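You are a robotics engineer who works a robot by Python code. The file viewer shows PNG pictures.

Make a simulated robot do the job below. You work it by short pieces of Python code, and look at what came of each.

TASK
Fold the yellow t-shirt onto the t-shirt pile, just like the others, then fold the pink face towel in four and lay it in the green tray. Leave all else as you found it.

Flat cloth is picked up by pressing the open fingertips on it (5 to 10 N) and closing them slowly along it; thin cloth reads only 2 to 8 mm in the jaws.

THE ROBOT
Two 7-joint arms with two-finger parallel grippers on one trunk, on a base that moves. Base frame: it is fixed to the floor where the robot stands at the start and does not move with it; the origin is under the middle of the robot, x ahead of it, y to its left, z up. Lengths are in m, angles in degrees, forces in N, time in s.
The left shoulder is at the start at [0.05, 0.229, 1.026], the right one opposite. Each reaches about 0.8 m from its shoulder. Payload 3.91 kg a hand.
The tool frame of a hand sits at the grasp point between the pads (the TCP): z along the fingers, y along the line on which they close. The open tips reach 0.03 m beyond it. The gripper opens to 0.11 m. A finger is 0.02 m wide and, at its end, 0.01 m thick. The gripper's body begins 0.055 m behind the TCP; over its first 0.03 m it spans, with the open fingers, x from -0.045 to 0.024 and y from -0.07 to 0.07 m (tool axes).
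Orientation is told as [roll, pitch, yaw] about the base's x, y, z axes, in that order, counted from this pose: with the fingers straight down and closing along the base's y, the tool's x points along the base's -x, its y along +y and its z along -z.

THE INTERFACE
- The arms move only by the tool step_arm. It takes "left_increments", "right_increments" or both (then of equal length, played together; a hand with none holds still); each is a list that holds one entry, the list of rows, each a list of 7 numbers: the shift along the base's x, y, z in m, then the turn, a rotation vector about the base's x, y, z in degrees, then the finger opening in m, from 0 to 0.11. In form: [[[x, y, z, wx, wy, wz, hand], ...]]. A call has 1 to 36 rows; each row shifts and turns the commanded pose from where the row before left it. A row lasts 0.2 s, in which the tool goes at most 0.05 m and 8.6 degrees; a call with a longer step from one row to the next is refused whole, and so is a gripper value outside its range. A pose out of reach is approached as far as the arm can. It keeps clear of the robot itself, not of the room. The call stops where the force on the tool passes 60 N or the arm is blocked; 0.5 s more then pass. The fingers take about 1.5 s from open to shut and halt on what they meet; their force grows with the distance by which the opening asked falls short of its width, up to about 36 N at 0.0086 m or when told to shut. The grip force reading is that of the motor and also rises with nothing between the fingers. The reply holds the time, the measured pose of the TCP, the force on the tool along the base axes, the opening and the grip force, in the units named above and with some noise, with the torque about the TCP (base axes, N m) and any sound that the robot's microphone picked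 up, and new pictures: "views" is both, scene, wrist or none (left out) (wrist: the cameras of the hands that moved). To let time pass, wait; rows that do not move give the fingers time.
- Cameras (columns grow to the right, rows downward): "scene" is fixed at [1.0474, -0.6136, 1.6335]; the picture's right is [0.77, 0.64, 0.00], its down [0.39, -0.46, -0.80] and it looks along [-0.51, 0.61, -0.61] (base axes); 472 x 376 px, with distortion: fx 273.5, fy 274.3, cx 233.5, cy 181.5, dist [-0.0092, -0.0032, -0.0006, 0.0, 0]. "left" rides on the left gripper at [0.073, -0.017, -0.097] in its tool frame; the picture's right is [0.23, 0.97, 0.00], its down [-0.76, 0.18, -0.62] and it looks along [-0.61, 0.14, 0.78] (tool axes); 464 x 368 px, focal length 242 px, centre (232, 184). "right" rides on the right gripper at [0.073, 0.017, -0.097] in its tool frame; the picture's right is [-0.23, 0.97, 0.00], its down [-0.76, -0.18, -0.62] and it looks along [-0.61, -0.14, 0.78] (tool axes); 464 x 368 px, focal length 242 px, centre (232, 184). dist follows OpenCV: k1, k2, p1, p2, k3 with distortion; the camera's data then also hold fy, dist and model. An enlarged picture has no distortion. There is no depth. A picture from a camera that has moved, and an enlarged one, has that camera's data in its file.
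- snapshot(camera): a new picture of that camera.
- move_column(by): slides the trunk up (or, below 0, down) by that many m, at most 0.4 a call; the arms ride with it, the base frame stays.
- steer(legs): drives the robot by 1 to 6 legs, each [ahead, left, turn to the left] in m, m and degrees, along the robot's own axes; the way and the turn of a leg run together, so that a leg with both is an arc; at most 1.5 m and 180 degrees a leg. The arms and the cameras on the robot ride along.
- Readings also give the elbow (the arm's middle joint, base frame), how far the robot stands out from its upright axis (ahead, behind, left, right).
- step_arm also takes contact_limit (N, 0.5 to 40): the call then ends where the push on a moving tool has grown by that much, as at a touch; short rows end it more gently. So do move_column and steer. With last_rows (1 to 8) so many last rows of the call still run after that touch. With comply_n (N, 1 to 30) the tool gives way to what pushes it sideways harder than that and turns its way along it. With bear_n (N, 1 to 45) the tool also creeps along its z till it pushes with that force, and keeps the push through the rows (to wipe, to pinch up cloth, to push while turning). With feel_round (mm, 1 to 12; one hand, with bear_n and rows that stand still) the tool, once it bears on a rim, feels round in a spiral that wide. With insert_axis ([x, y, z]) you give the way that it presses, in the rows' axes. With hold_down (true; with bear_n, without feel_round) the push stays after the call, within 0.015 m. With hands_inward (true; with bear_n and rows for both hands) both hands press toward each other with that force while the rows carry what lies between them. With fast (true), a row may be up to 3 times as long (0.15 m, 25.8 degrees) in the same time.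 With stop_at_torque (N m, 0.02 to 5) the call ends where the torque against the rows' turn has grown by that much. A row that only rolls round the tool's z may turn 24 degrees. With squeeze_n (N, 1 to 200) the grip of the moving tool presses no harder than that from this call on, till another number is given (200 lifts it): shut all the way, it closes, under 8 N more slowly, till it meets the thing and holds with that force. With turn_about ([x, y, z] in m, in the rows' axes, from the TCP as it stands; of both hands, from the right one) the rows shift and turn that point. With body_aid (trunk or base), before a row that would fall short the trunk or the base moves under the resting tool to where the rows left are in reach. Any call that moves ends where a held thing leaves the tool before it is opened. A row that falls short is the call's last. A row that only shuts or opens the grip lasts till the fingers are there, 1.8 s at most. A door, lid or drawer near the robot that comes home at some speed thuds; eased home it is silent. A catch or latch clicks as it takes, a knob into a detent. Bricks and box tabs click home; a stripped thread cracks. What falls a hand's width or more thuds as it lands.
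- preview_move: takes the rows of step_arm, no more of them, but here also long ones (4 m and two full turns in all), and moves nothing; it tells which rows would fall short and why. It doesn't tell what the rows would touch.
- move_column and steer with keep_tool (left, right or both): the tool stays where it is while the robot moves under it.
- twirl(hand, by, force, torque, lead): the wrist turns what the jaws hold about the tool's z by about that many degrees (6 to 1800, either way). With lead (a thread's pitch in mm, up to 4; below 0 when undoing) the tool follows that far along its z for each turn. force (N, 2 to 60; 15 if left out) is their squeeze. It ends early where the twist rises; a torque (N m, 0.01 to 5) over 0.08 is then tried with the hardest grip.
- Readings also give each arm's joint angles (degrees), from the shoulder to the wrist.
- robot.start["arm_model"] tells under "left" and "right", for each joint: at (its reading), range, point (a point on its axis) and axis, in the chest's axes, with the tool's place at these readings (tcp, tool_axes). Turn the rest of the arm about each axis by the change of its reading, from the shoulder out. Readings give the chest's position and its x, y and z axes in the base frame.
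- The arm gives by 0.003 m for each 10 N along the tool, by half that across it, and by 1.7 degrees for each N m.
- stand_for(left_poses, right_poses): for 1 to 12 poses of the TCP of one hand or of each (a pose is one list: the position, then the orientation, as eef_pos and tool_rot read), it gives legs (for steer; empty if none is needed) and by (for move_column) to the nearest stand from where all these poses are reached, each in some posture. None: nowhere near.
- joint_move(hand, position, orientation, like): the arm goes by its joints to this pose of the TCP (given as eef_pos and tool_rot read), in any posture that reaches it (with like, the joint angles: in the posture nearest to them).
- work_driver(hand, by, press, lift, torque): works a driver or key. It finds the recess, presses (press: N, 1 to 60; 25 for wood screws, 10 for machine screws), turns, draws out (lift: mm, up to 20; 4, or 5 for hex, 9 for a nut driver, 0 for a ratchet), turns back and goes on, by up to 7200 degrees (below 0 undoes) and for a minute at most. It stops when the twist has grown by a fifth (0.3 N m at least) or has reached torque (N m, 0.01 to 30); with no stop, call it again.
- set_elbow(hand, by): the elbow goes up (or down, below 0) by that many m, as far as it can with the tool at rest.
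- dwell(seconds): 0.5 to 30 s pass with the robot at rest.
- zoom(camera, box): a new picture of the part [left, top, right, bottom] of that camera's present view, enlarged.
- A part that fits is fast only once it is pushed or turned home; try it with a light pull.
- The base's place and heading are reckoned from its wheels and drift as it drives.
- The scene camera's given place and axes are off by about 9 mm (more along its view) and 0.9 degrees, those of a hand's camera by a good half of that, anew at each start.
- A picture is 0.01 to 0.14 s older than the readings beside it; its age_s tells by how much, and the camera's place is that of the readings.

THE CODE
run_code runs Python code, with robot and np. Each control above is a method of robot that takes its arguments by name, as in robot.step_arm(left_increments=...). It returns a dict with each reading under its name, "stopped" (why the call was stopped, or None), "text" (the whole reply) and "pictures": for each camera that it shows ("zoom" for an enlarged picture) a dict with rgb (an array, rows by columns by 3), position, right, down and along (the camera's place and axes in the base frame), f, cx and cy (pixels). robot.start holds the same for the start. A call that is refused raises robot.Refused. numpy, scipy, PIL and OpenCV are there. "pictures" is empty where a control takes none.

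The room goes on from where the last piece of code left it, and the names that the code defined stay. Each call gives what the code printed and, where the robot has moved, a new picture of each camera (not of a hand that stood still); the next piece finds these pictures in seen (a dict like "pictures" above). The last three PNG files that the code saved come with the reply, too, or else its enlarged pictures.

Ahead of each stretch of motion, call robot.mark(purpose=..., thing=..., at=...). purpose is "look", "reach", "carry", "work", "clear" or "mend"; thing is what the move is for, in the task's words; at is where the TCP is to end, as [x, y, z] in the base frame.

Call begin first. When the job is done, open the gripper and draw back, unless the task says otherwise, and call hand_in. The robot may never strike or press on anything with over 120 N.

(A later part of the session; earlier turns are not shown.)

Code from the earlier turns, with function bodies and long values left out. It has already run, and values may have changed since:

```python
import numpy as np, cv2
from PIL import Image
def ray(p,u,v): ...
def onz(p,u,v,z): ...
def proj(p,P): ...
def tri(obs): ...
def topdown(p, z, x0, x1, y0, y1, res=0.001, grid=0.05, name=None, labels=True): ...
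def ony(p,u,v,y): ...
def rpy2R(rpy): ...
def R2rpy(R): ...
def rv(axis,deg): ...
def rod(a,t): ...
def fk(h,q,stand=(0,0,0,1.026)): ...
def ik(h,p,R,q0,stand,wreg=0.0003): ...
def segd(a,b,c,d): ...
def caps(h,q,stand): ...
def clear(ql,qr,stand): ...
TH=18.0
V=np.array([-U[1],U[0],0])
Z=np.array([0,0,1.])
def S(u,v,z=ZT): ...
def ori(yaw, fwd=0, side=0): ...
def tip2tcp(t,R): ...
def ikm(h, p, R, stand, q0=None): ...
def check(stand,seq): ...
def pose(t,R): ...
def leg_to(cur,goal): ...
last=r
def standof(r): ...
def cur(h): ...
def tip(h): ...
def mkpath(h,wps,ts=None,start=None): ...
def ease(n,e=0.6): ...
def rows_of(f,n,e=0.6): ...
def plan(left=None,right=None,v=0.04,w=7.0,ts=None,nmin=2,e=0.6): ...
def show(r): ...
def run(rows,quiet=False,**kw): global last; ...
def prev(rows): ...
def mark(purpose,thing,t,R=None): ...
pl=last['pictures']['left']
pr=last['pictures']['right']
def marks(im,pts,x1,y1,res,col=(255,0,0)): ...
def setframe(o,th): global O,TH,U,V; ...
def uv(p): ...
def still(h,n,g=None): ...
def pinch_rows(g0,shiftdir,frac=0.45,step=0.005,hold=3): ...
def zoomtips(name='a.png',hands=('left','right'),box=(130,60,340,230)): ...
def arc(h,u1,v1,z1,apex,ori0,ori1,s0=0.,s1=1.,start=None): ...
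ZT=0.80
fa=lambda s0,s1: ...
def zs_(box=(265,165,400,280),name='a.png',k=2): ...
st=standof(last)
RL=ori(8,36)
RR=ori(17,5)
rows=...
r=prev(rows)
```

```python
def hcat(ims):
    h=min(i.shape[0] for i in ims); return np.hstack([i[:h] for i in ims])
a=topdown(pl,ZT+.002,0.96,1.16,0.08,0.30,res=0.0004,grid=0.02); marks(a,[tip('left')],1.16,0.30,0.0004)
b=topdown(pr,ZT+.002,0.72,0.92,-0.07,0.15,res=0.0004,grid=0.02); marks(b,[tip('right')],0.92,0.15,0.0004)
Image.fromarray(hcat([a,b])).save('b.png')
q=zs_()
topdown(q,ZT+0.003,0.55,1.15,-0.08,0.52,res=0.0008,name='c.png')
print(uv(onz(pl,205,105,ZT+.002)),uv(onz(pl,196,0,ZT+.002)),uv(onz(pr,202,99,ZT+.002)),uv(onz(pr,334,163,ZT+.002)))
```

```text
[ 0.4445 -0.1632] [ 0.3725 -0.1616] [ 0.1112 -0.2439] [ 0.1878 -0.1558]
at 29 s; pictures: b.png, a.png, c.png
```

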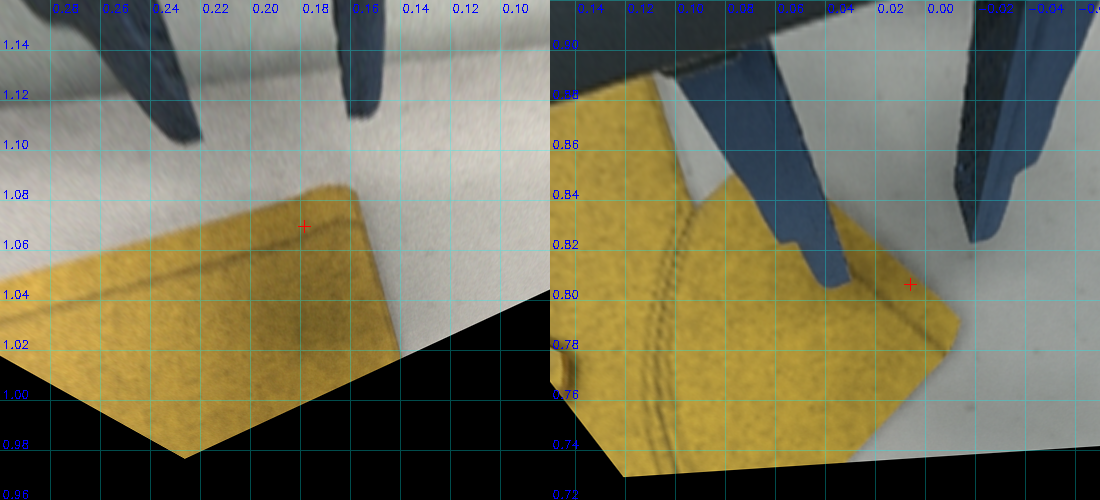

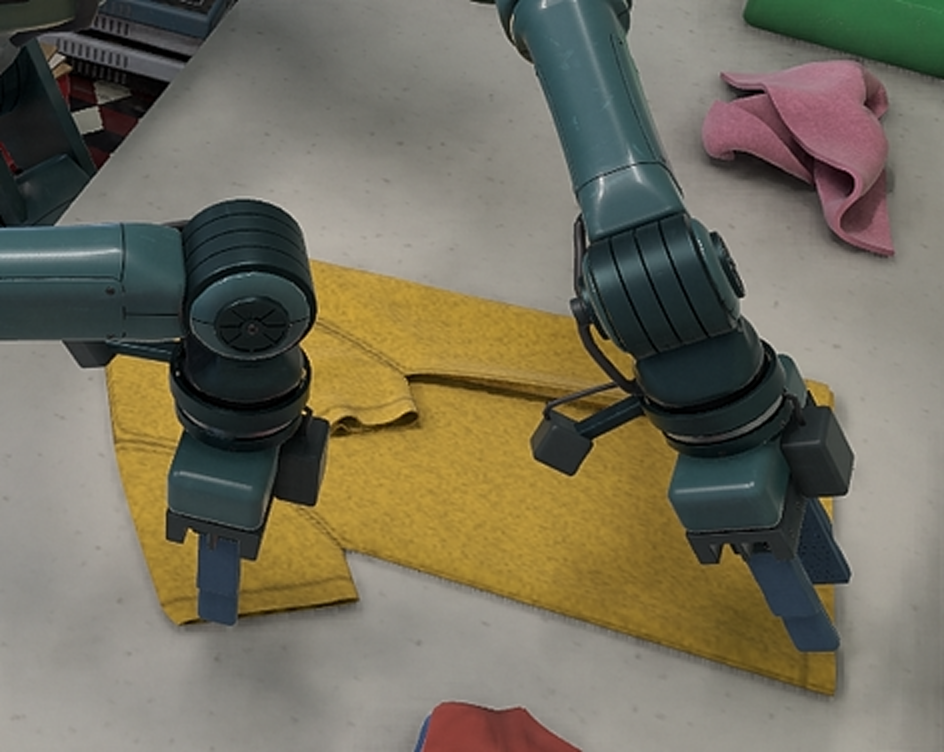

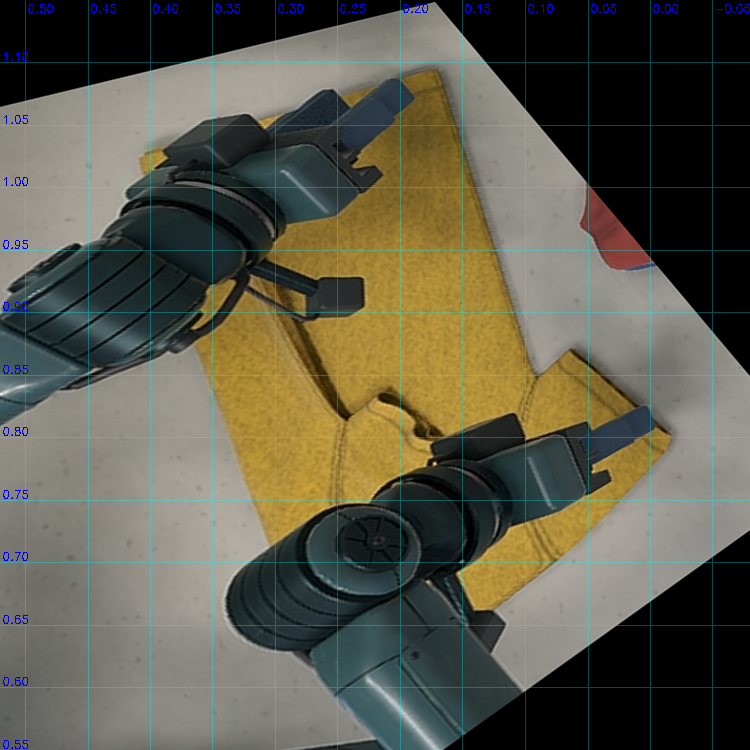

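```python
mark('reach','yellow t-shirt',S(.431,-.139,ZT+.005),RL)
RR=ori(17,0)
rows=plan(left=[(S(.429,-.139,ZT+.0085),RL,0.04)],right=[(S(.129,-.209,ZT+.007),RR,0.04)],v=0.012)
run(rows,contact_limit=6,views='none')
run({'left':still('left',5),'right':still('right',5)},bear_n=7,views='both')
```

```text
left tip [1.0635 0.1785 0.8078] rot [0.3, -36.1, 7.4] F [-0.7, 0.4, 0.0] open 0.04 grip 0.0 q [95, -8, -120, 35, -97, 64, -105] elb [0.75, 0.39, 1.04]
right tip [0.7971 0.0242 0.8073] rot [0.2, 0.1, 16.8] F [-0.2, -0.4, 0.4] open 0.04 grip 0.1 q [88, 38, -86, 91, -92, 92, -160] elb [0.55, -0.14, 1.01]
['clock: 30.6', "left joints allow a turn about the tool's z of: [60.0, -280.0]", "right joints allow a turn about the tool's z of: [330.0, -10.0]", 'chest position: [0.3666, 0.334, 1.0247]', 'stops so far: 1']
left tip [1.0677 0.1788 0.8057] rot [0.2, -36.4, 7.5] F [-1.9, 0.1, 5.8] open 0.04 grip 0.1 q [94, -9, -120, 32, -97, 64, -106] elb [0.75, 0.39, 1.04]
right tip [0.7975 0.0244 0.8055] rot [0.0, -0.1, 16.7] F [-0.8, -0.6, 7.1] open 0.04 grip 0.3 q [87, 38, -86, 91, -92, 92, -160] elb [0.55, -0.14, 1.01]
['clock: 31.8', "left joints allow a turn about the tool's z of: [60.0, -280.0]", "right joints allow a turn about the tool's z of: [330.0, -10.0]", 'chest position: [0.3655, 0.3349, 1.0247]', 'stops so far: 1']
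at 32 s; pictures: scene, right, left
```

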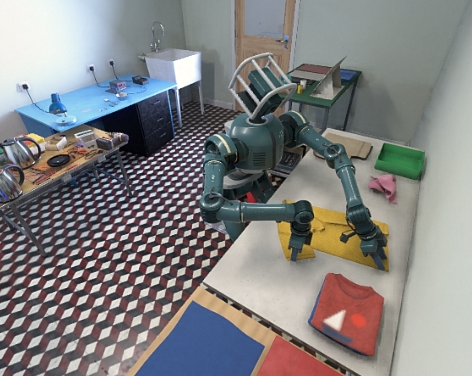

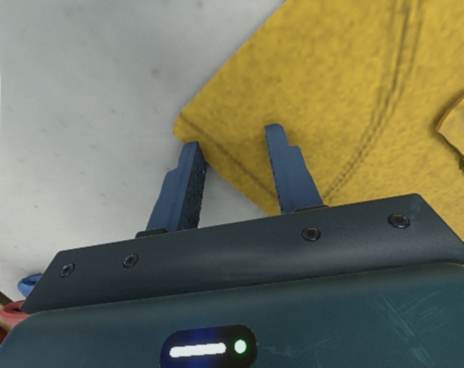

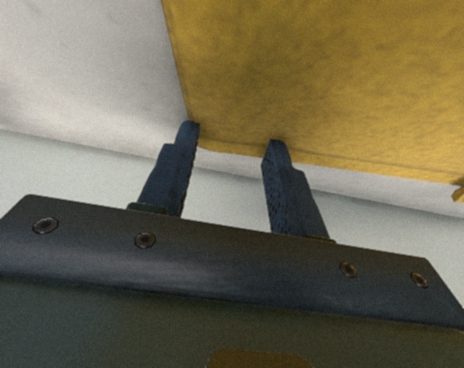

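```python
dl=RL[:,1]*np.sign(RL[:,1]@V)
mark('work','yellow t-shirt',tip('left')+0.018*dl,RL)
run({'left':pinch_rows(0.04,dl),'right':pinch_rows(0.04,V)},bear_n=7,views='wrist')
zoomtips()
print(uv(tip('left')),uv(tip('right')))
TL0,TR0=tip('left'),tip('right')
fa=lambda s0,s1:dict(left=arc('left',.431,-.058,ZT+.022,.028,(8,36,0),(14,22,-32),s0,s1,TL0),right=arc('right',.129,.022,ZT+.027,.082,(17,0,0),(17,0,-28),s0,s1,TR0))
rows=plan(**fa(0,1),v=0.024); r=prev(rows)
check(st,[(fa(0,1)['left'](s)[0],fa(0,1)['left'](s)[1],fa(0,1)['right'](s)[0],fa(0,1)['right'](s)[1]) for s in (0.25,0.5,1)])
```

```text
left tip [1.0666 0.1951 0.8053] rot [0.1, -36.3, 7.4] F [-1.5, -1.5, 7.8] open 0.0029 grip 35.8 q [96, -4, -120, 41, -98, 63, -103] elb [0.76, 0.41, 1.05]
right tip [0.7919 0.0418 0.8053] rot [0.0, 0.0, 16.9] F [0.6, -1.3, 6.6] open 0.0032 grip 35.7 q [87, 37, -86, 93, -92, 92, -157] elb [0.55, -0.14, 1.01]
['clock: 34.2', "left joints allow a turn about the tool's z of: [70.0, -280.0]", "right joints allow a turn about the tool's z of: [330.0, -10.0]", 'chest position: [0.3655, 0.3348, 1.0247]', 'stops so far: 1']
[ 0.4361 -0.1236] [ 0.1288 -0.191 ]
rows 19 preview: every row is in reach
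L [ 100.    3. -117.   51.  -97.   61.  -98.] 0.000 26 R [ 100.   32.  -92.   98.  -87.   96. -148.] 0.000 19 clr 0.111 0.208 elb z 1.07 1.07
L [ 100.   15. -108.   64. -101.   60.  -93.] 0.000 38 R [ 106.   21.  -93.  102.  -84.  100. -134.] 0.000 15 clr 0.112 0.170 elb z 1.07 1.11
L [ 101.   29. -113.   78.  -98.   41.  -85.] 0.000 34 R [ 105.   -5. -103.   99.  -88.  100. -113.] 0.000 15 clr 0.109 0.087 elb z 1.07 1.10
at 34 s; pictures: scene, right, left, a.png
```

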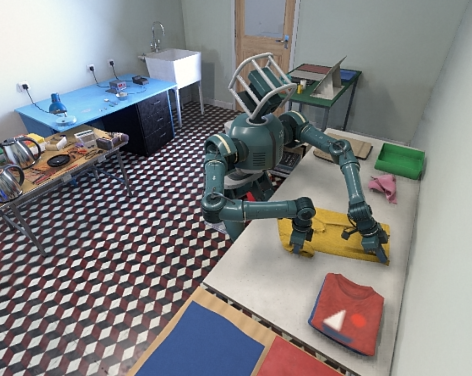

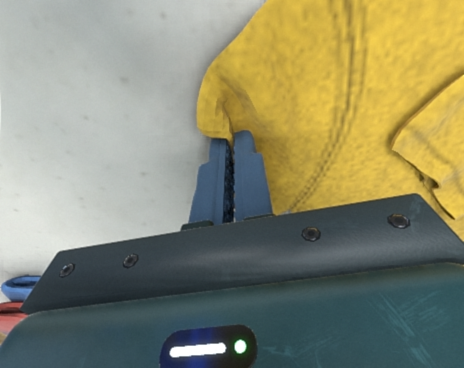

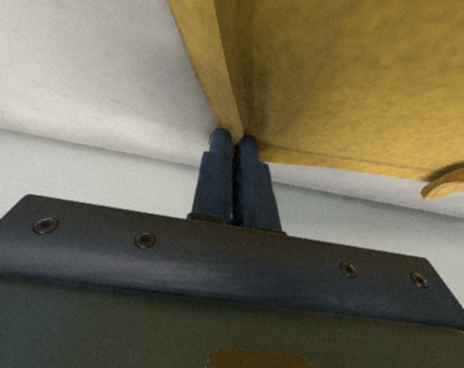

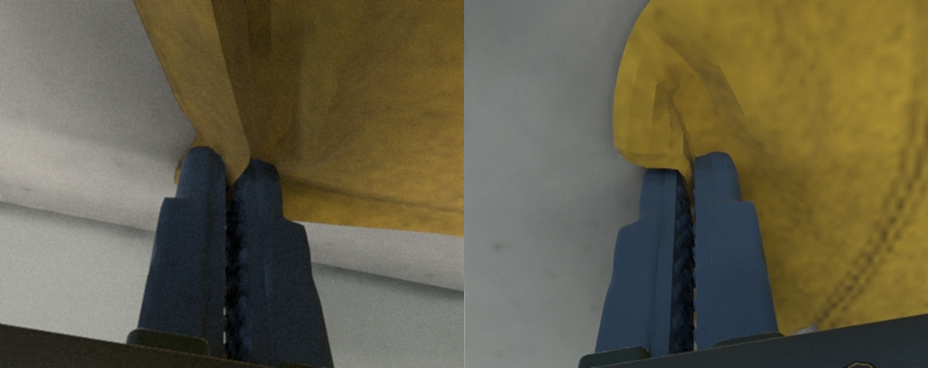

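```python
fa=lambda s0,s1:dict(left=arc('left',.435,-.058,ZT+.022,.028,(8,36,0),(14,26,-30),s0,s1,TL0),right=arc('right',.129,.022,ZT+.025,.082,(17,0,0),(17,0,-28),s0,s1,TR0))
mark('work','yellow t-shirt',fa(0,1)['left'](1)[0],ori(14,26,-30))
run(plan(**fa(0,1),v=0.024),views='both')
q=zs_()
topdown(q,ZT+0.003,0.55,1.15,-0.08,0.52,res=0.0008,name='c.png')
```

```text
left tip [1.0466 0.2595 0.8172] rot [-32.8, -22.5, 27.3] F [-1.1, 0.6, -0.4] open 0.0029 grip 36.2 q [101, 28, -115, 79, -105, 42, -79] elb [0.78, 0.58, 1.07]
right tip [0.7296 0.2457 0.8201] rot [-28.0, 0.0, 17.0] F [0.4, -0.3, 0.3] open 0.0032 grip 36.4 q [104, -5, -104, 99, -88, 99, -112] elb [0.65, 0.06, 1.1]
['clock: 38.4', "left joints allow a turn about the tool's z of: [90.0, -290.0]", "right joints allow a turn about the tool's z of: [280.0, -60.0]", 'chest position: [0.3666, 0.3342, 1.025]', 'stops so far: 1']
at 39 s; pictures: scene, right, left, a.png, c.png
```

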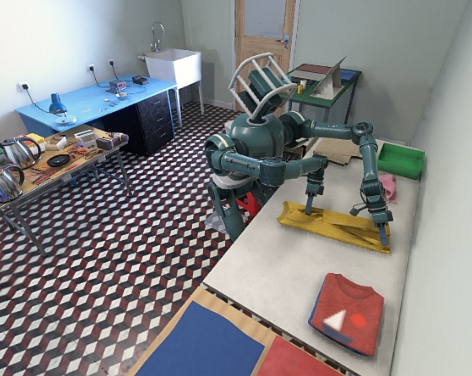

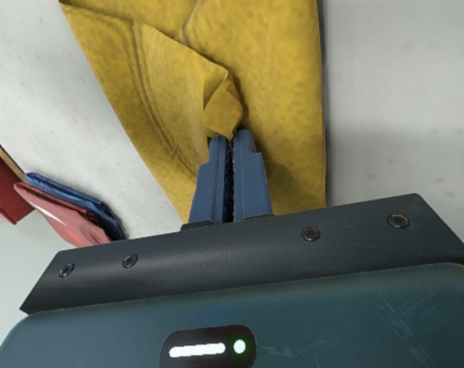

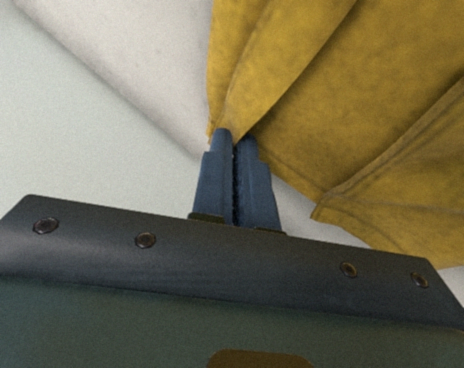

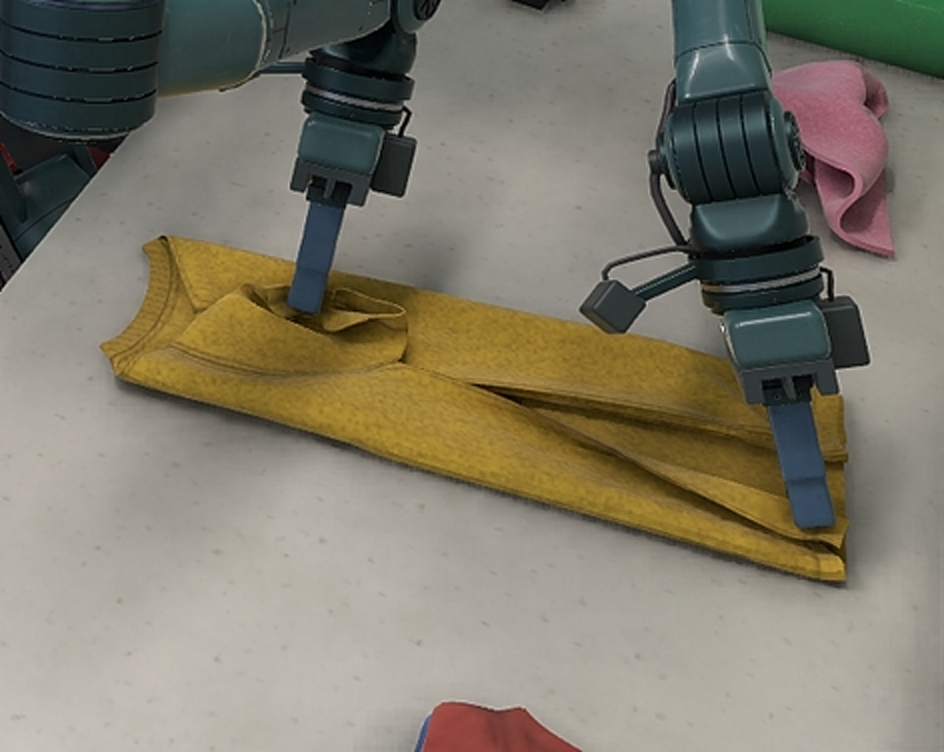

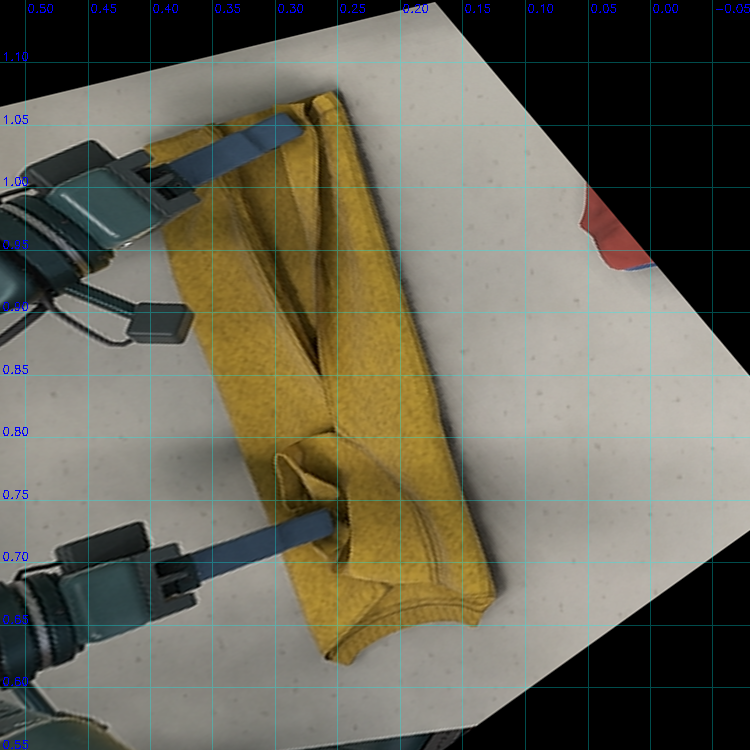

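```python
mark('work','yellow t-shirt',S(.437,-.074,ZT+.018),ori(14,26,-26))
rows=plan(left=[(S(.436,-.078,ZT+.026),ori(14,26,-28),0),(S(.437,-.076,ZT+.019),ori(14,26,-26),0)],right=[(S(.132,-.025,ZT+.05),ori(17,0,-26),0),(S(.134,-.003,ZT+.024),ori(17,0,-24),0)],ts=np.array([0,.55,1]),v=0.014,e=0.4)
run(rows,views='both')
q=zs_()
topdown(q,ZT+0.003,0.55,1.15,-0.08,0.52,res=0.0008,name='c.png')
```

```text
left tip [1.0543 0.2416 0.8188] rot [-28.2, -22.9, 25.9] F [-0.5, 0.6, -0.5] open 0.0029 grip 35.7 q [101, 21, -114, 71, -100, 47, -85] elb [0.79, 0.55, 1.07]
right tip [0.7431 0.2231 0.8241] rot [-24.2, 0.3, 17.1] F [0.2, -0.3, 0.3] open 0.0032 grip 35.6 q [104, 1, -103, 100, -89, 97, -117] elb [0.64, 0.03, 1.1]
['clock: 41.1', "left joints allow a turn about the tool's z of: [80.0, -260.0]", "right joints allow a turn about the tool's z of: [290.0, -50.0]", 'chest position: [0.3667, 0.3343, 1.0249]', 'stops so far: 1']
at 41 s; pictures: scene, right, left, a.png, c.png
```

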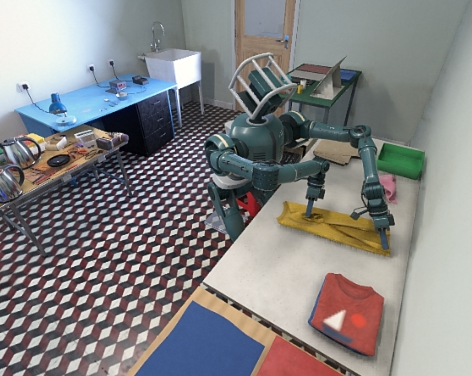

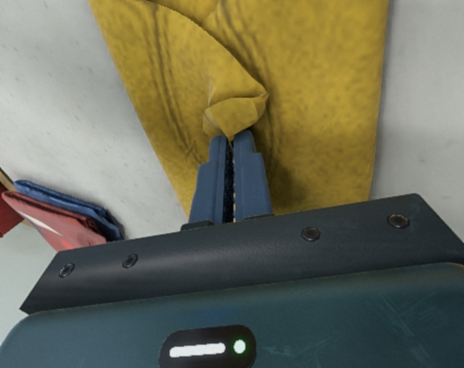

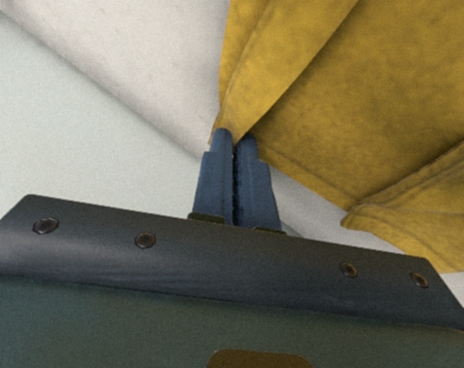

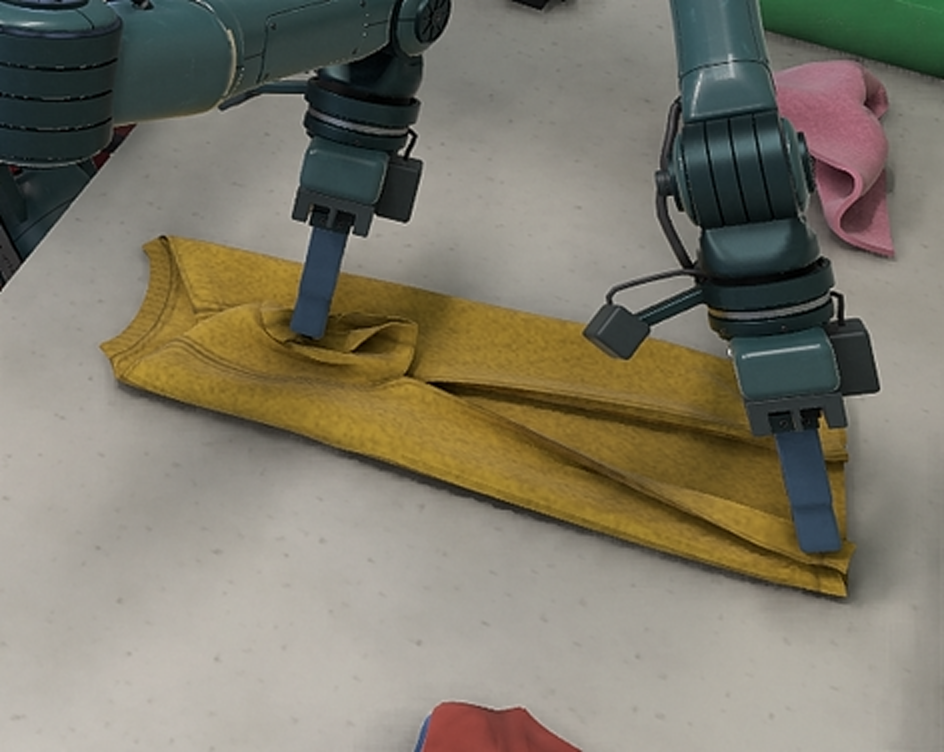

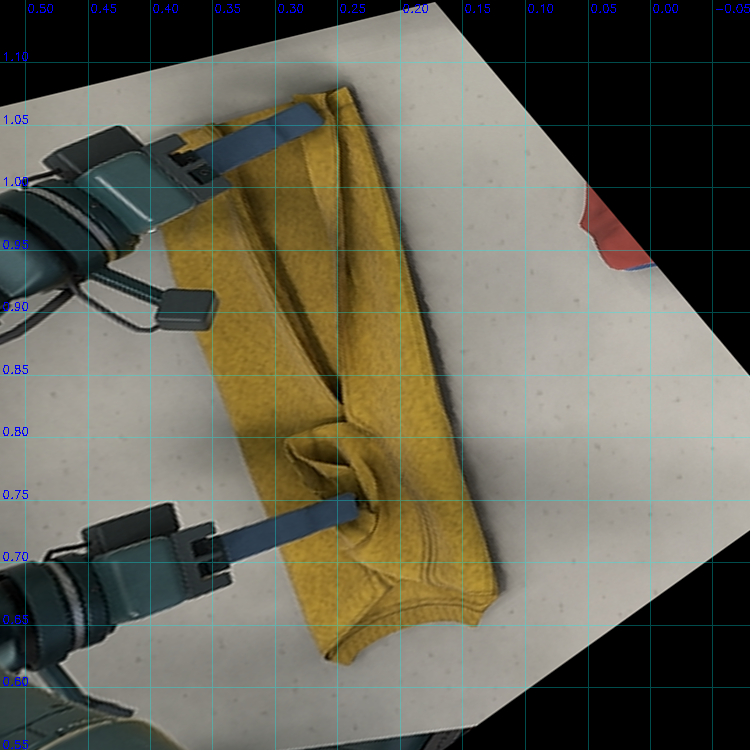

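```python
mark('work','yellow t-shirt',S(.437,-.012,ZT+.013))
rows=plan(left=[(S(.437,-.075,ZT+.020),ori(14,27,-18),0.015),(S(.437,-.072,ZT+.021),ori(14,30,-6),0.032),(S(.437,-.062,ZT+.0145),ori(14,30,0),0.032),(S(.437,-.012,ZT+.013),ori(14,26,6),0.03)],
          right=[(S(.134,-.002,ZT+.026),ori(17,0,-16),0.02),(S(.134,0.0,ZT+.027),ori(17,0,-6),0.04),(S(.134,.008,ZT+.020),ori(17,0,0),0.04),(S(.130,.066,ZT+.019),ori(17,0,4),0.04)],ts=np.array([0,.17,.34,.52,1]),v=0.009,w=5,e=0.15)
r=prev(rows)
run(rows,views='both')
q=zs_()
zoomtips('b.png',box=(100,0,370,230))
```

```text
rows 17 preview: every row is in reach
left tip [1.0347 0.3007 0.8133] rot [6.8, -26.2, 11.1] F [-0.3, -0.1, 0.3] open 0.0295 grip 0.3 q [103, 12, -120, 61, -93, 74, -100] elb [0.78, 0.5, 1.08]
right tip [0.7182 0.2887 0.8195] rot [4.2, -0.1, 16.7] F [0.3, 0.3, 0.0] open 0.0396 grip 0.1 q [96, 9, -94, 103, -83, 82, -120] elb [0.64, -0.01, 1.06]
['clock: 45.1', "left joints allow a turn about the tool's z of: [70.0, -270.0]", "right joints allow a turn about the tool's z of: [340.0, -50.0]", 'chest position: [0.3663, 0.3342, 1.0259]', 'stops so far: 1']
at 45 s; pictures: scene, right, left, a.png, b.png
```

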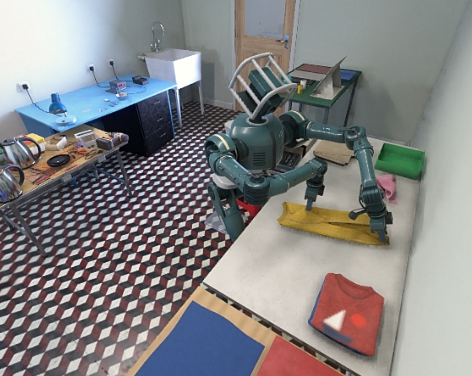

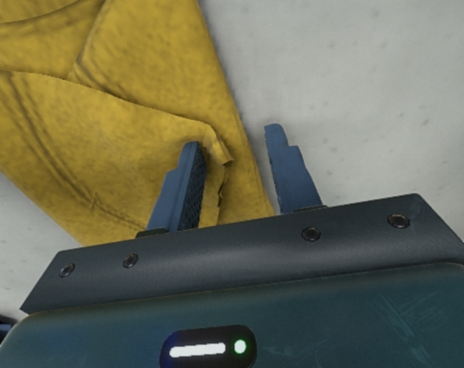

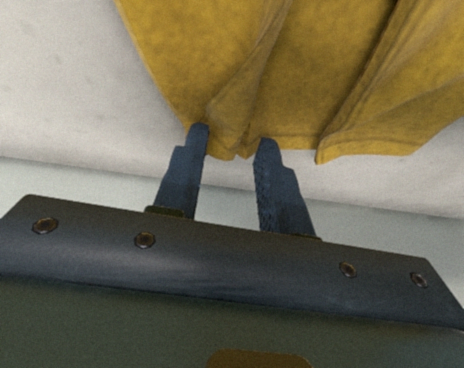

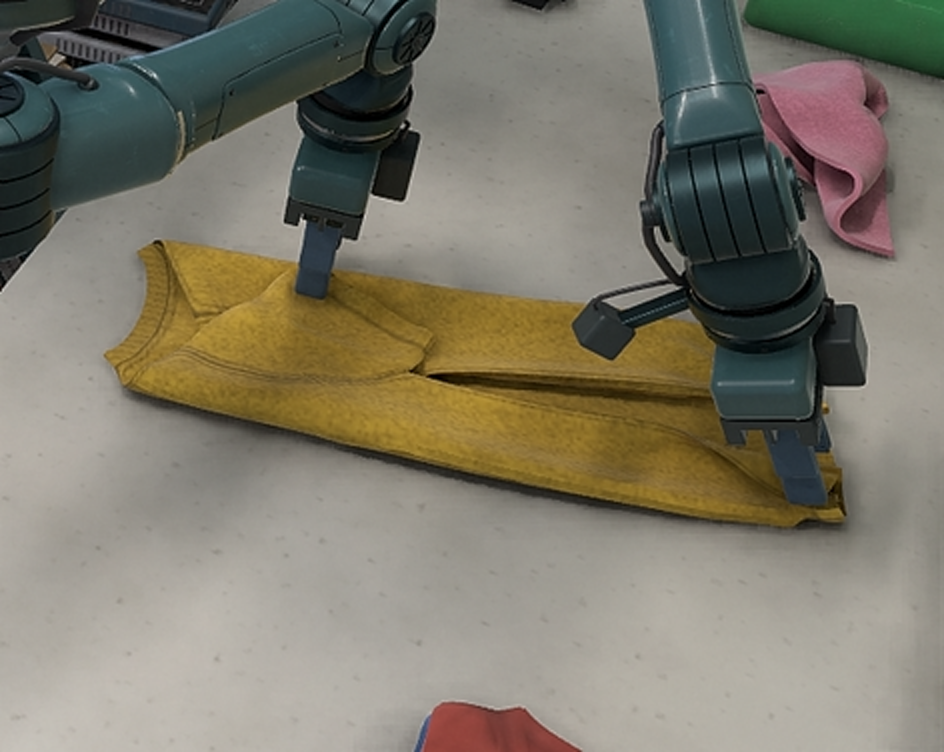

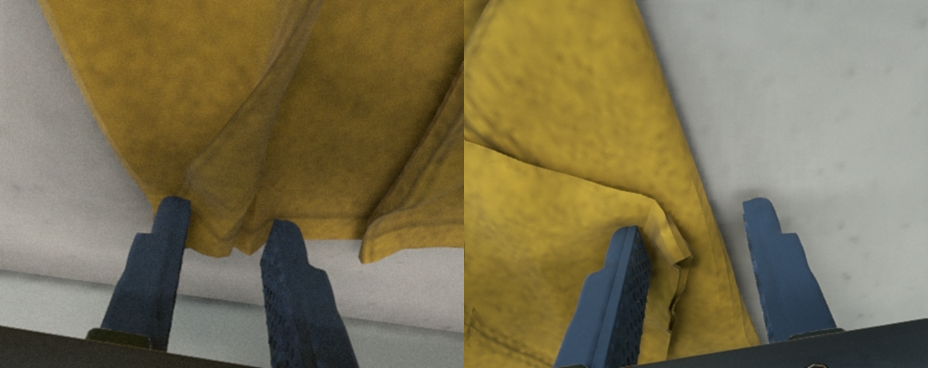

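```python
topdown(q,ZT+0.005,0.55,1.15,-0.08,0.52,res=0.0008,name='a.png')
q2=zs_((345,205,405,255),'b.png')
pl=last['pictures']['left']
a=topdown(pl,ZT+.006,0.92,1.12,0.2,0.48,res=0.0004,grid=0.02); marks(a,[tip('left')],1.12,0.48,0.0004); Image.fromarray(a).save('c.png')
```

```text
at 45 s; pictures: a.png, b.png, c.png
```

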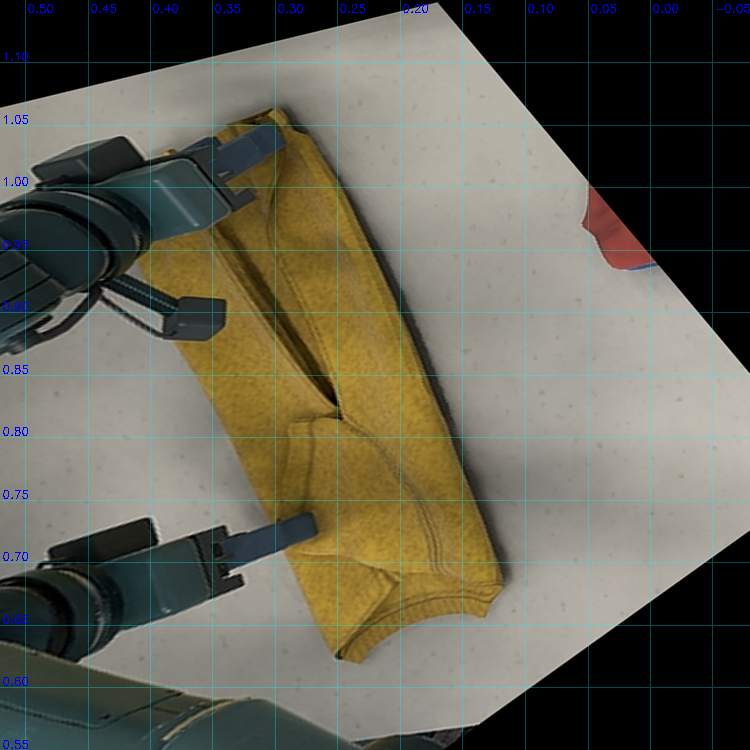

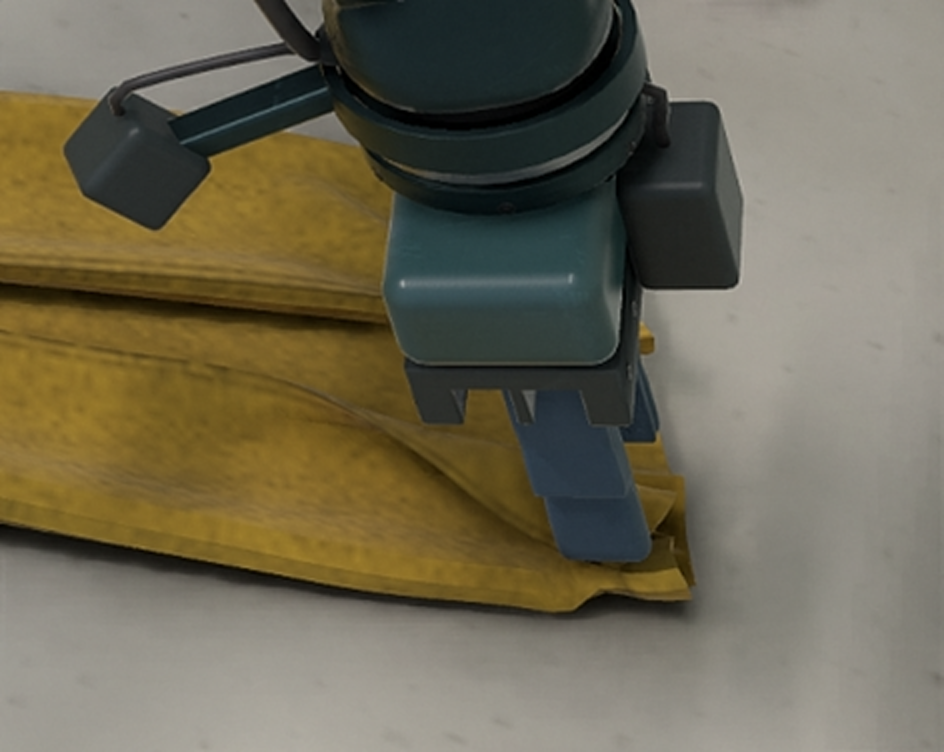

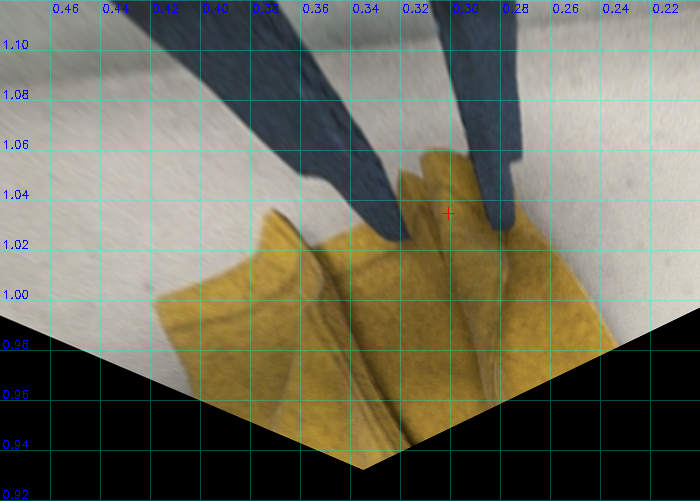

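```python
mark('mend','yellow t-shirt',S(.43,.024,ZT+.024))
rows=plan(left=[(S(.435,-.012,ZT+.025),ori(16,27,18),0.03),(S(.430,.026,ZT+.024),ori(17,26,22),0.03)],right=[(S(.130,.07,ZT+.04),ori(17,0,2),0.04),(S(.11,.06,ZT+.07),ori(17,0,0),0.04)],ts=np.array([0,.4,1]),v=0.012,w=5,e=0.15,nmin=8)
r=prev(rows)
if 'every row' in r['text']:
    run(rows,views='both')
    q=zs_()
    zoomtips('b.png',hands=('left',),box=(100,0,400,230))
```

```text
rows 8 preview: every row is in reach
left tip [1.0175 0.3372 0.8232] rot [24.0, -24.0, 6.6] F [-0.6, 0.1, 0.6] open 0.0295 grip 0.1 q [103, 7, -123, 57, -91, 87, -105] elb [0.78, 0.47, 1.09]
right tip [0.7015 0.2762 0.8701] rot [0.1, 0.0, 17.0] F [0.1, -0.1, -0.3] open 0.0396 grip 0.1 q [102, 10, -90, 106, -78, 89, -117] elb [0.63, -0.02, 1.09]
['clock: 47.2', "left joints allow a turn about the tool's z of: [60.0, -280.0]", "right joints allow a turn about the tool's z of: [340.0, -50.0]", 'chest position: [0.3664, 0.3341, 1.0259]', 'stops so far: 1']
at 47 s; pictures: scene, right, left, a.png, b.png
```

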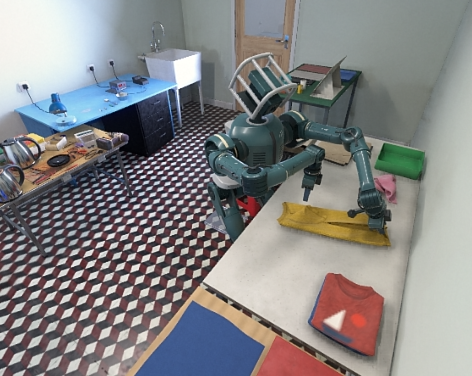

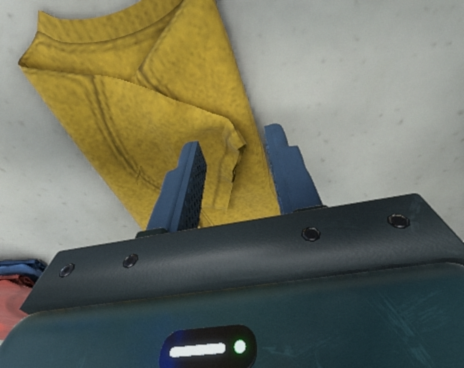

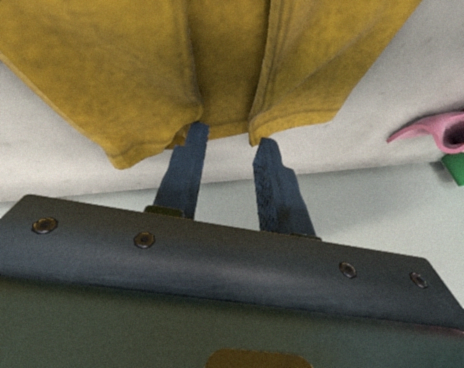

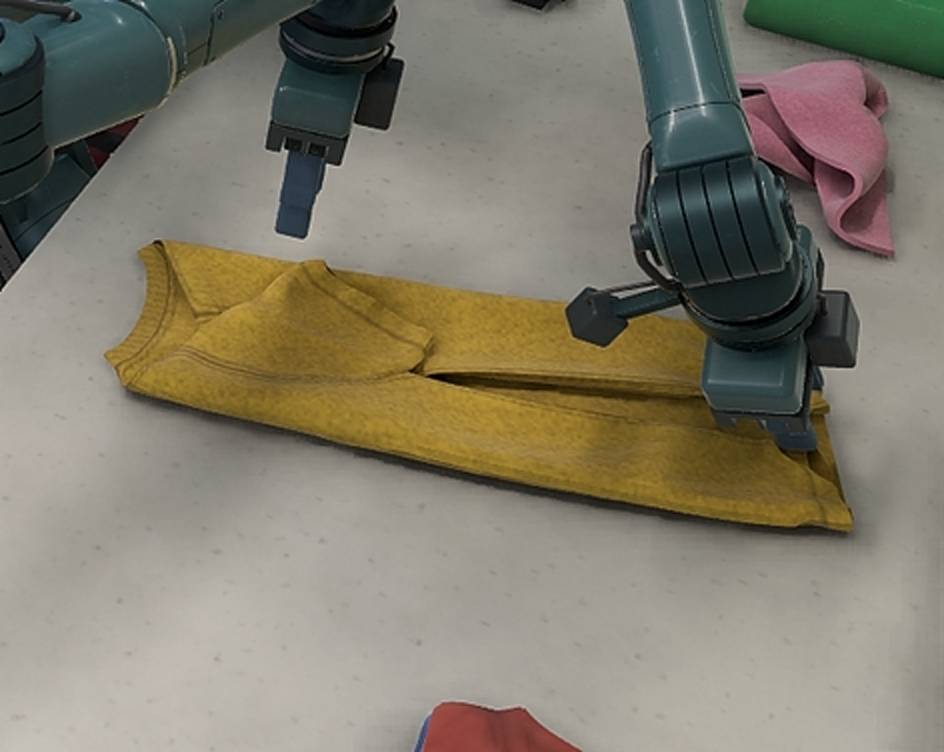

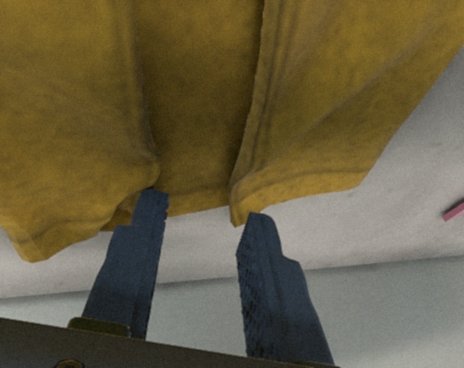

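```python
pr=last['pictures']['right']
a=topdown(pr,ZT+.005,0.58,0.88,0.08,0.38,res=0.0004,grid=0.02); Image.fromarray(a).save('b.png')
topdown(q,ZT+0.005,0.55,1.15,-0.08,0.52,res=0.0008,name='a.png')
setframe((0.637,0.185),23.5)
def oL(lean,back=0): return ori(TH+90,-lean,back)
def oR(lean,back=0): return ori(TH-90,-lean,-back)
def ikm2(h,p,R,stand,q0):
    return ikm(h,p,R,stand,q0)
def checkseq(stand,seq,ql=None,qr=None):
    ql=np.array([110,40,-125,100,-80,70,-20.]) if ql is None else ql; qr=np.array([100,30,-95,100,-85,80,-20.]) if qr is None else qr
    for (tl,Rl,tr,Rr) in seq:
        ql,e1,a1=ikm('left',tip2tcp(tl,Rl),Rl,stand,ql); qr,e2,a2=ikm('right',tip2tcp(tr,Rr),Rr,stand,qr)
        c=clear(ql,qr,stand)
        print('L',ql.round(0),'%.3f %.0f'%(e1,a1),'R',qr.round(0),'%.3f %.0f'%(e2,a2),'clr %.3f %.3f'%c,'elb z %.2f %.2f'%(fk('left',ql,stand)[2][3][2],fk('right',qr,stand)[2][3][2]))
    return ql,qr
seq=[(S(.02,.055),oL(28),S(.02,-.055),oR(28)),
     (S(.07,.055,ZT+.19),oL(28,10),S(.07,-.055,ZT+.19),oR(28,10)),
     (S(.28,.055,ZT+.025),oL(28,30),S(.28,-.055,ZT+.025),oR(28,30)),
     (S(.33,.055,ZT+.025),oL(28,5),S(.33,-.055,ZT+.025),oR(28,5))]
for s_ in [(0.385,0.08,23,1.026),(0.38,0.10,15,1.026)]:
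    print(s_); checkseq(s_,seq)
```

```text
(0.385, 0.08, 23, 1.026)
L [ 104.   47. -115.  138.  -95.   45.    0.] 0.000 6 R [ 86.  51. -96. 138. -96.  58.  -4.] 0.000 6 clr 0.060 0.076 elb z 1.07 1.01
L [115.  44. -90. 114. -48.  75. -17.] 0.000 30 R [103.  43. -75. 113. -55.  83. -12.] 0.000 31 clr 0.060 0.128 elb z 1.13 1.08
L [  89.    6. -102.   26.  -42.  100.  -61.] 0.000 15 R [  90.    3. -110.   22.  -35.  101.  -64.] 0.000 14 clr 0.060 0.210 elb z 1.02 1.02
L [  94.   16. -102.   48.  -53.   75.  -62.] 0.000 39 R [  97.   15. -110.   47.  -45.   73.  -66.] 0.000 37 clr 0.060 0.241 elb z 1.04 1.06
(0.38, 0.1, 15, 1.026)
L [  92.   55. -103.  143. -103.   55.    9.] 0.001 1 R [ 86.  45. -96. 133. -91.  58. -13.] 0.000 11 clr 0.060 0.068 elb z 1.03 1.01
L [107.  51. -78. 120. -54.  79.  -5.] 0.000 24 R [103.  36. -76. 107. -54.  84. -19.] 0.000 31 clr 0.060 0.120 elb z 1.09 1.09
L [ 85.  24. -85.  49. -56.  95. -47.] 0.000 20 R [ 87.  -9. -86.   8. -61. 106. -69.] 0.013 6 clr 0.065 0.169 elb z 1.00 1.01
L [ 87.  30. -86.  63. -69.  77. -50.] 0.000 38 R [ 88.  -0. -86.  26. -66.  86. -71.] 0.000 23 clr 0.060 0.198 elb z 1.01 1.02
at 47 s; pictures: b.png, a.png
```

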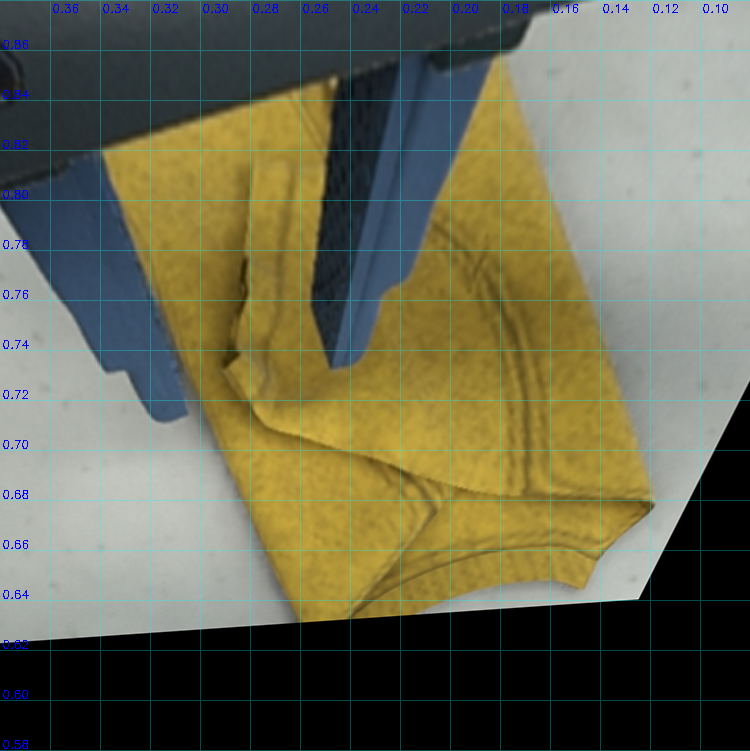

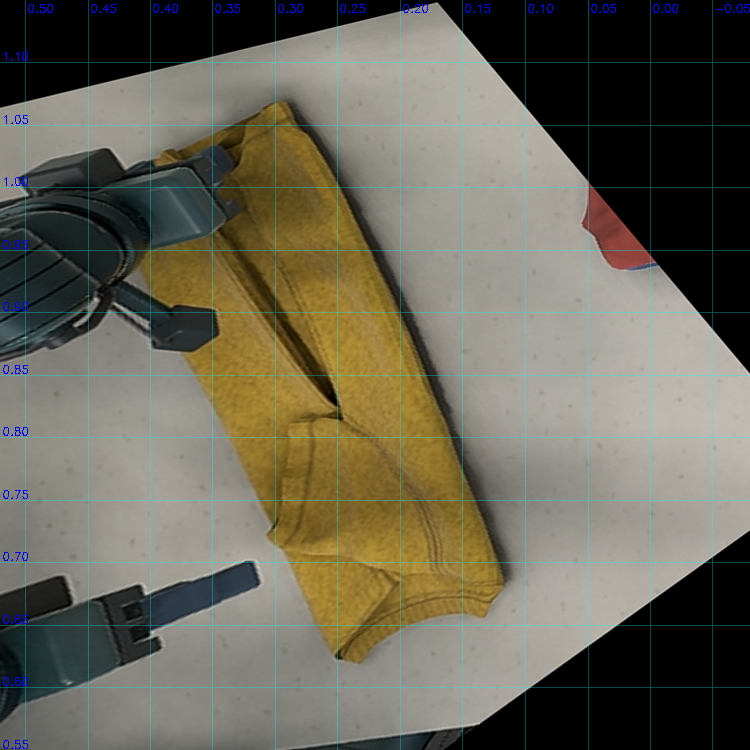

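```python
setframe((0.626,0.196),21.0)
st=standof(last); goal=(0.372,0.085,21.0)
def tostand(t,R,s_from,s_to):
    A=rv(Z,s_to[2]-s_from[2]); return A@(t-np.array([s_from[0],s_from[1],0]))+np.array([s_to[0],s_to[1],0]),A@R
hl=(S(.03,.047,ZT+.06),oL(28)); hr=(S(.035,-.072,ZT+.06),oR(28))
checkseq(goal+(1.026,),[(S(.021,.045,ZT+.005),oL(28),S(.028,-.07,ZT+.005),oR(28)),(S(.30,.045,ZT+.025),oL(28,10),S(.30,-.07,ZT+.025),oR(28,10))])
tl,Rl=tostand(*hl,goal,st); tr,Rr=tostand(*hr,goal,st); print(tl,tr)
t0,R_=cur('left')
rows=plan(left=[(t0+np.array([0.012,0.005,0.012]),R_,0.03),(t0+np.array([-0.01,0.015,0.06]),ori(22,18,10),0.03),(np.array([0.84,0.38,0.90]),ori(50,-5,-5),0.034),(tl,Rl,0.034)],
          right=[(tip('right')+[0,-0.005,0.003],None,0.038),(tip('right')+[0,-0.02,0.005],ori(5,0,0),0.036),(tr+[0.035,-0.02,0.015],ori(-50,-12,0),0.034),(tr,Rr,0.034)],ts=np.array([0,.1,.27,.62,1]),v=0.04,w=8.2,e=0.3)
r=prev(rows)
```

```text
L [ 107.   48. -115.  138.  -89.   46.   -4.] 0.000 6 R [ 89.  51. -95. 136. -92.  59.  -5.] 0.000 8 clr 0.066 0.080 elb z 1.08 1.02
L [ 91.  19. -94.  52. -58.  80. -57.] 0.000 35 R [ 85.  19. -82.  52. -69.  85. -55.] 0.000 30 clr 0.065 0.252 elb z 1.03 1.00
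[0.67758546 0.30395553 0.86      ] [0.6485352 0.1884476 0.86     ]
rows 23 preview: every row is in reach
at 47 s; pictures: scene
```

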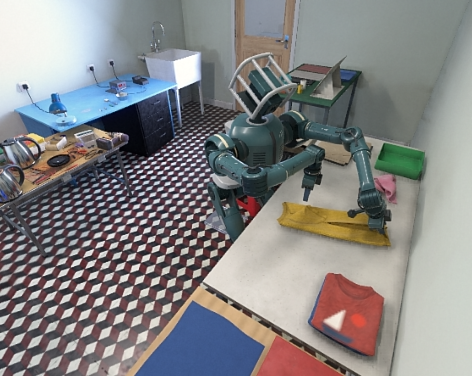

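```python
mark('reach','yellow t-shirt',*hl)
run(rows,views='none')
def drive(goal,**kw):
    global last
    c=standof(last); lg=leg_to(c,goal); print('leg',np.round(lg,3))
    last=robot.steer(legs=[lg],**kw); show(last); print(standof(last)); return last
if not last['stopped']:
    drive(goal)
    pl=robot.snapshot(camera='left')['pictures']['left']; pr=robot.snapshot(camera='right')['pictures']['right']
    a=topdown(pl,ZT+.004,0.56,0.78,0.08,0.32,res=0.0004,grid=0.02); marks(a,[tip('left'),tip('right')],0.78,0.32,0.0004)
    b=topdown(pr,ZT+.004,0.56,0.78,0.08,0.32,res=0.0004,grid=0.02); marks(b,[tip('left'),tip('right')],0.78,0.32,0.0004)
    Image.fromarray(hcat([a,b])).save('b.png')
    q=zs_()
    topdown(q,ZT+0.005,0.55,1.15,-0.08,0.52,res=0.0008,name='c.png')
```

```text
left tip [0.6775 0.3035 0.8601] rot [0.1, 28.2, 73.4] F [0.1, -0.2, -0.5] open 0.0324 grip 0.1 q [116, 49, -111, 136, -74, 50, -10] elb [0.73, 0.7, 1.11]
right tip [0.6483 0.1891 0.8593] rot [-0.3, 28.1, -106.6] F [0.1, 0.0, 0.1] open 0.0335 grip 0.1 q [102, 51, -96, 135, -79, 59, -8] elb [0.48, -0.18, 1.07]
['clock: 52.3', "left joints allow a turn about the tool's z of: [160.0, -210.0]", "right joints allow a turn about the tool's z of: [210.0, -160.0]", 'chest position: [0.3664, 0.3342, 1.026]', 'stops so far: 1']
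leg [-4.0000e-03 -2.5400e-01  3.7518e+01]
left tip [0.6364 0.2583 0.8604] rot [0.1, 28.2, 111.4] F [-0.2, 0.3, -0.4] open 0.0324 grip 0.0 q [116, 49, -111, 136, -74, 50, -10] elb [0.44, 0.6, 1.12]
right tip [0.6837 0.15   0.8594] rot [-0.2, 28.1, -68.4] F [0.1, -0.2, -0.1] open 0.0335 grip 0.1 q [102, 51, -96, 135, -78, 59, -8] elb [0.78, -0.24, 1.07]
['clock: 55.1', 'chest position: [0.3723, 0.0916, 1.0257]', 'stops so far: 1']
(0.3723, 0.0916, 21.43326086636049, 1.0257)
at 55 s; pictures: scene, right, left, b.png, a.png, c.png
```

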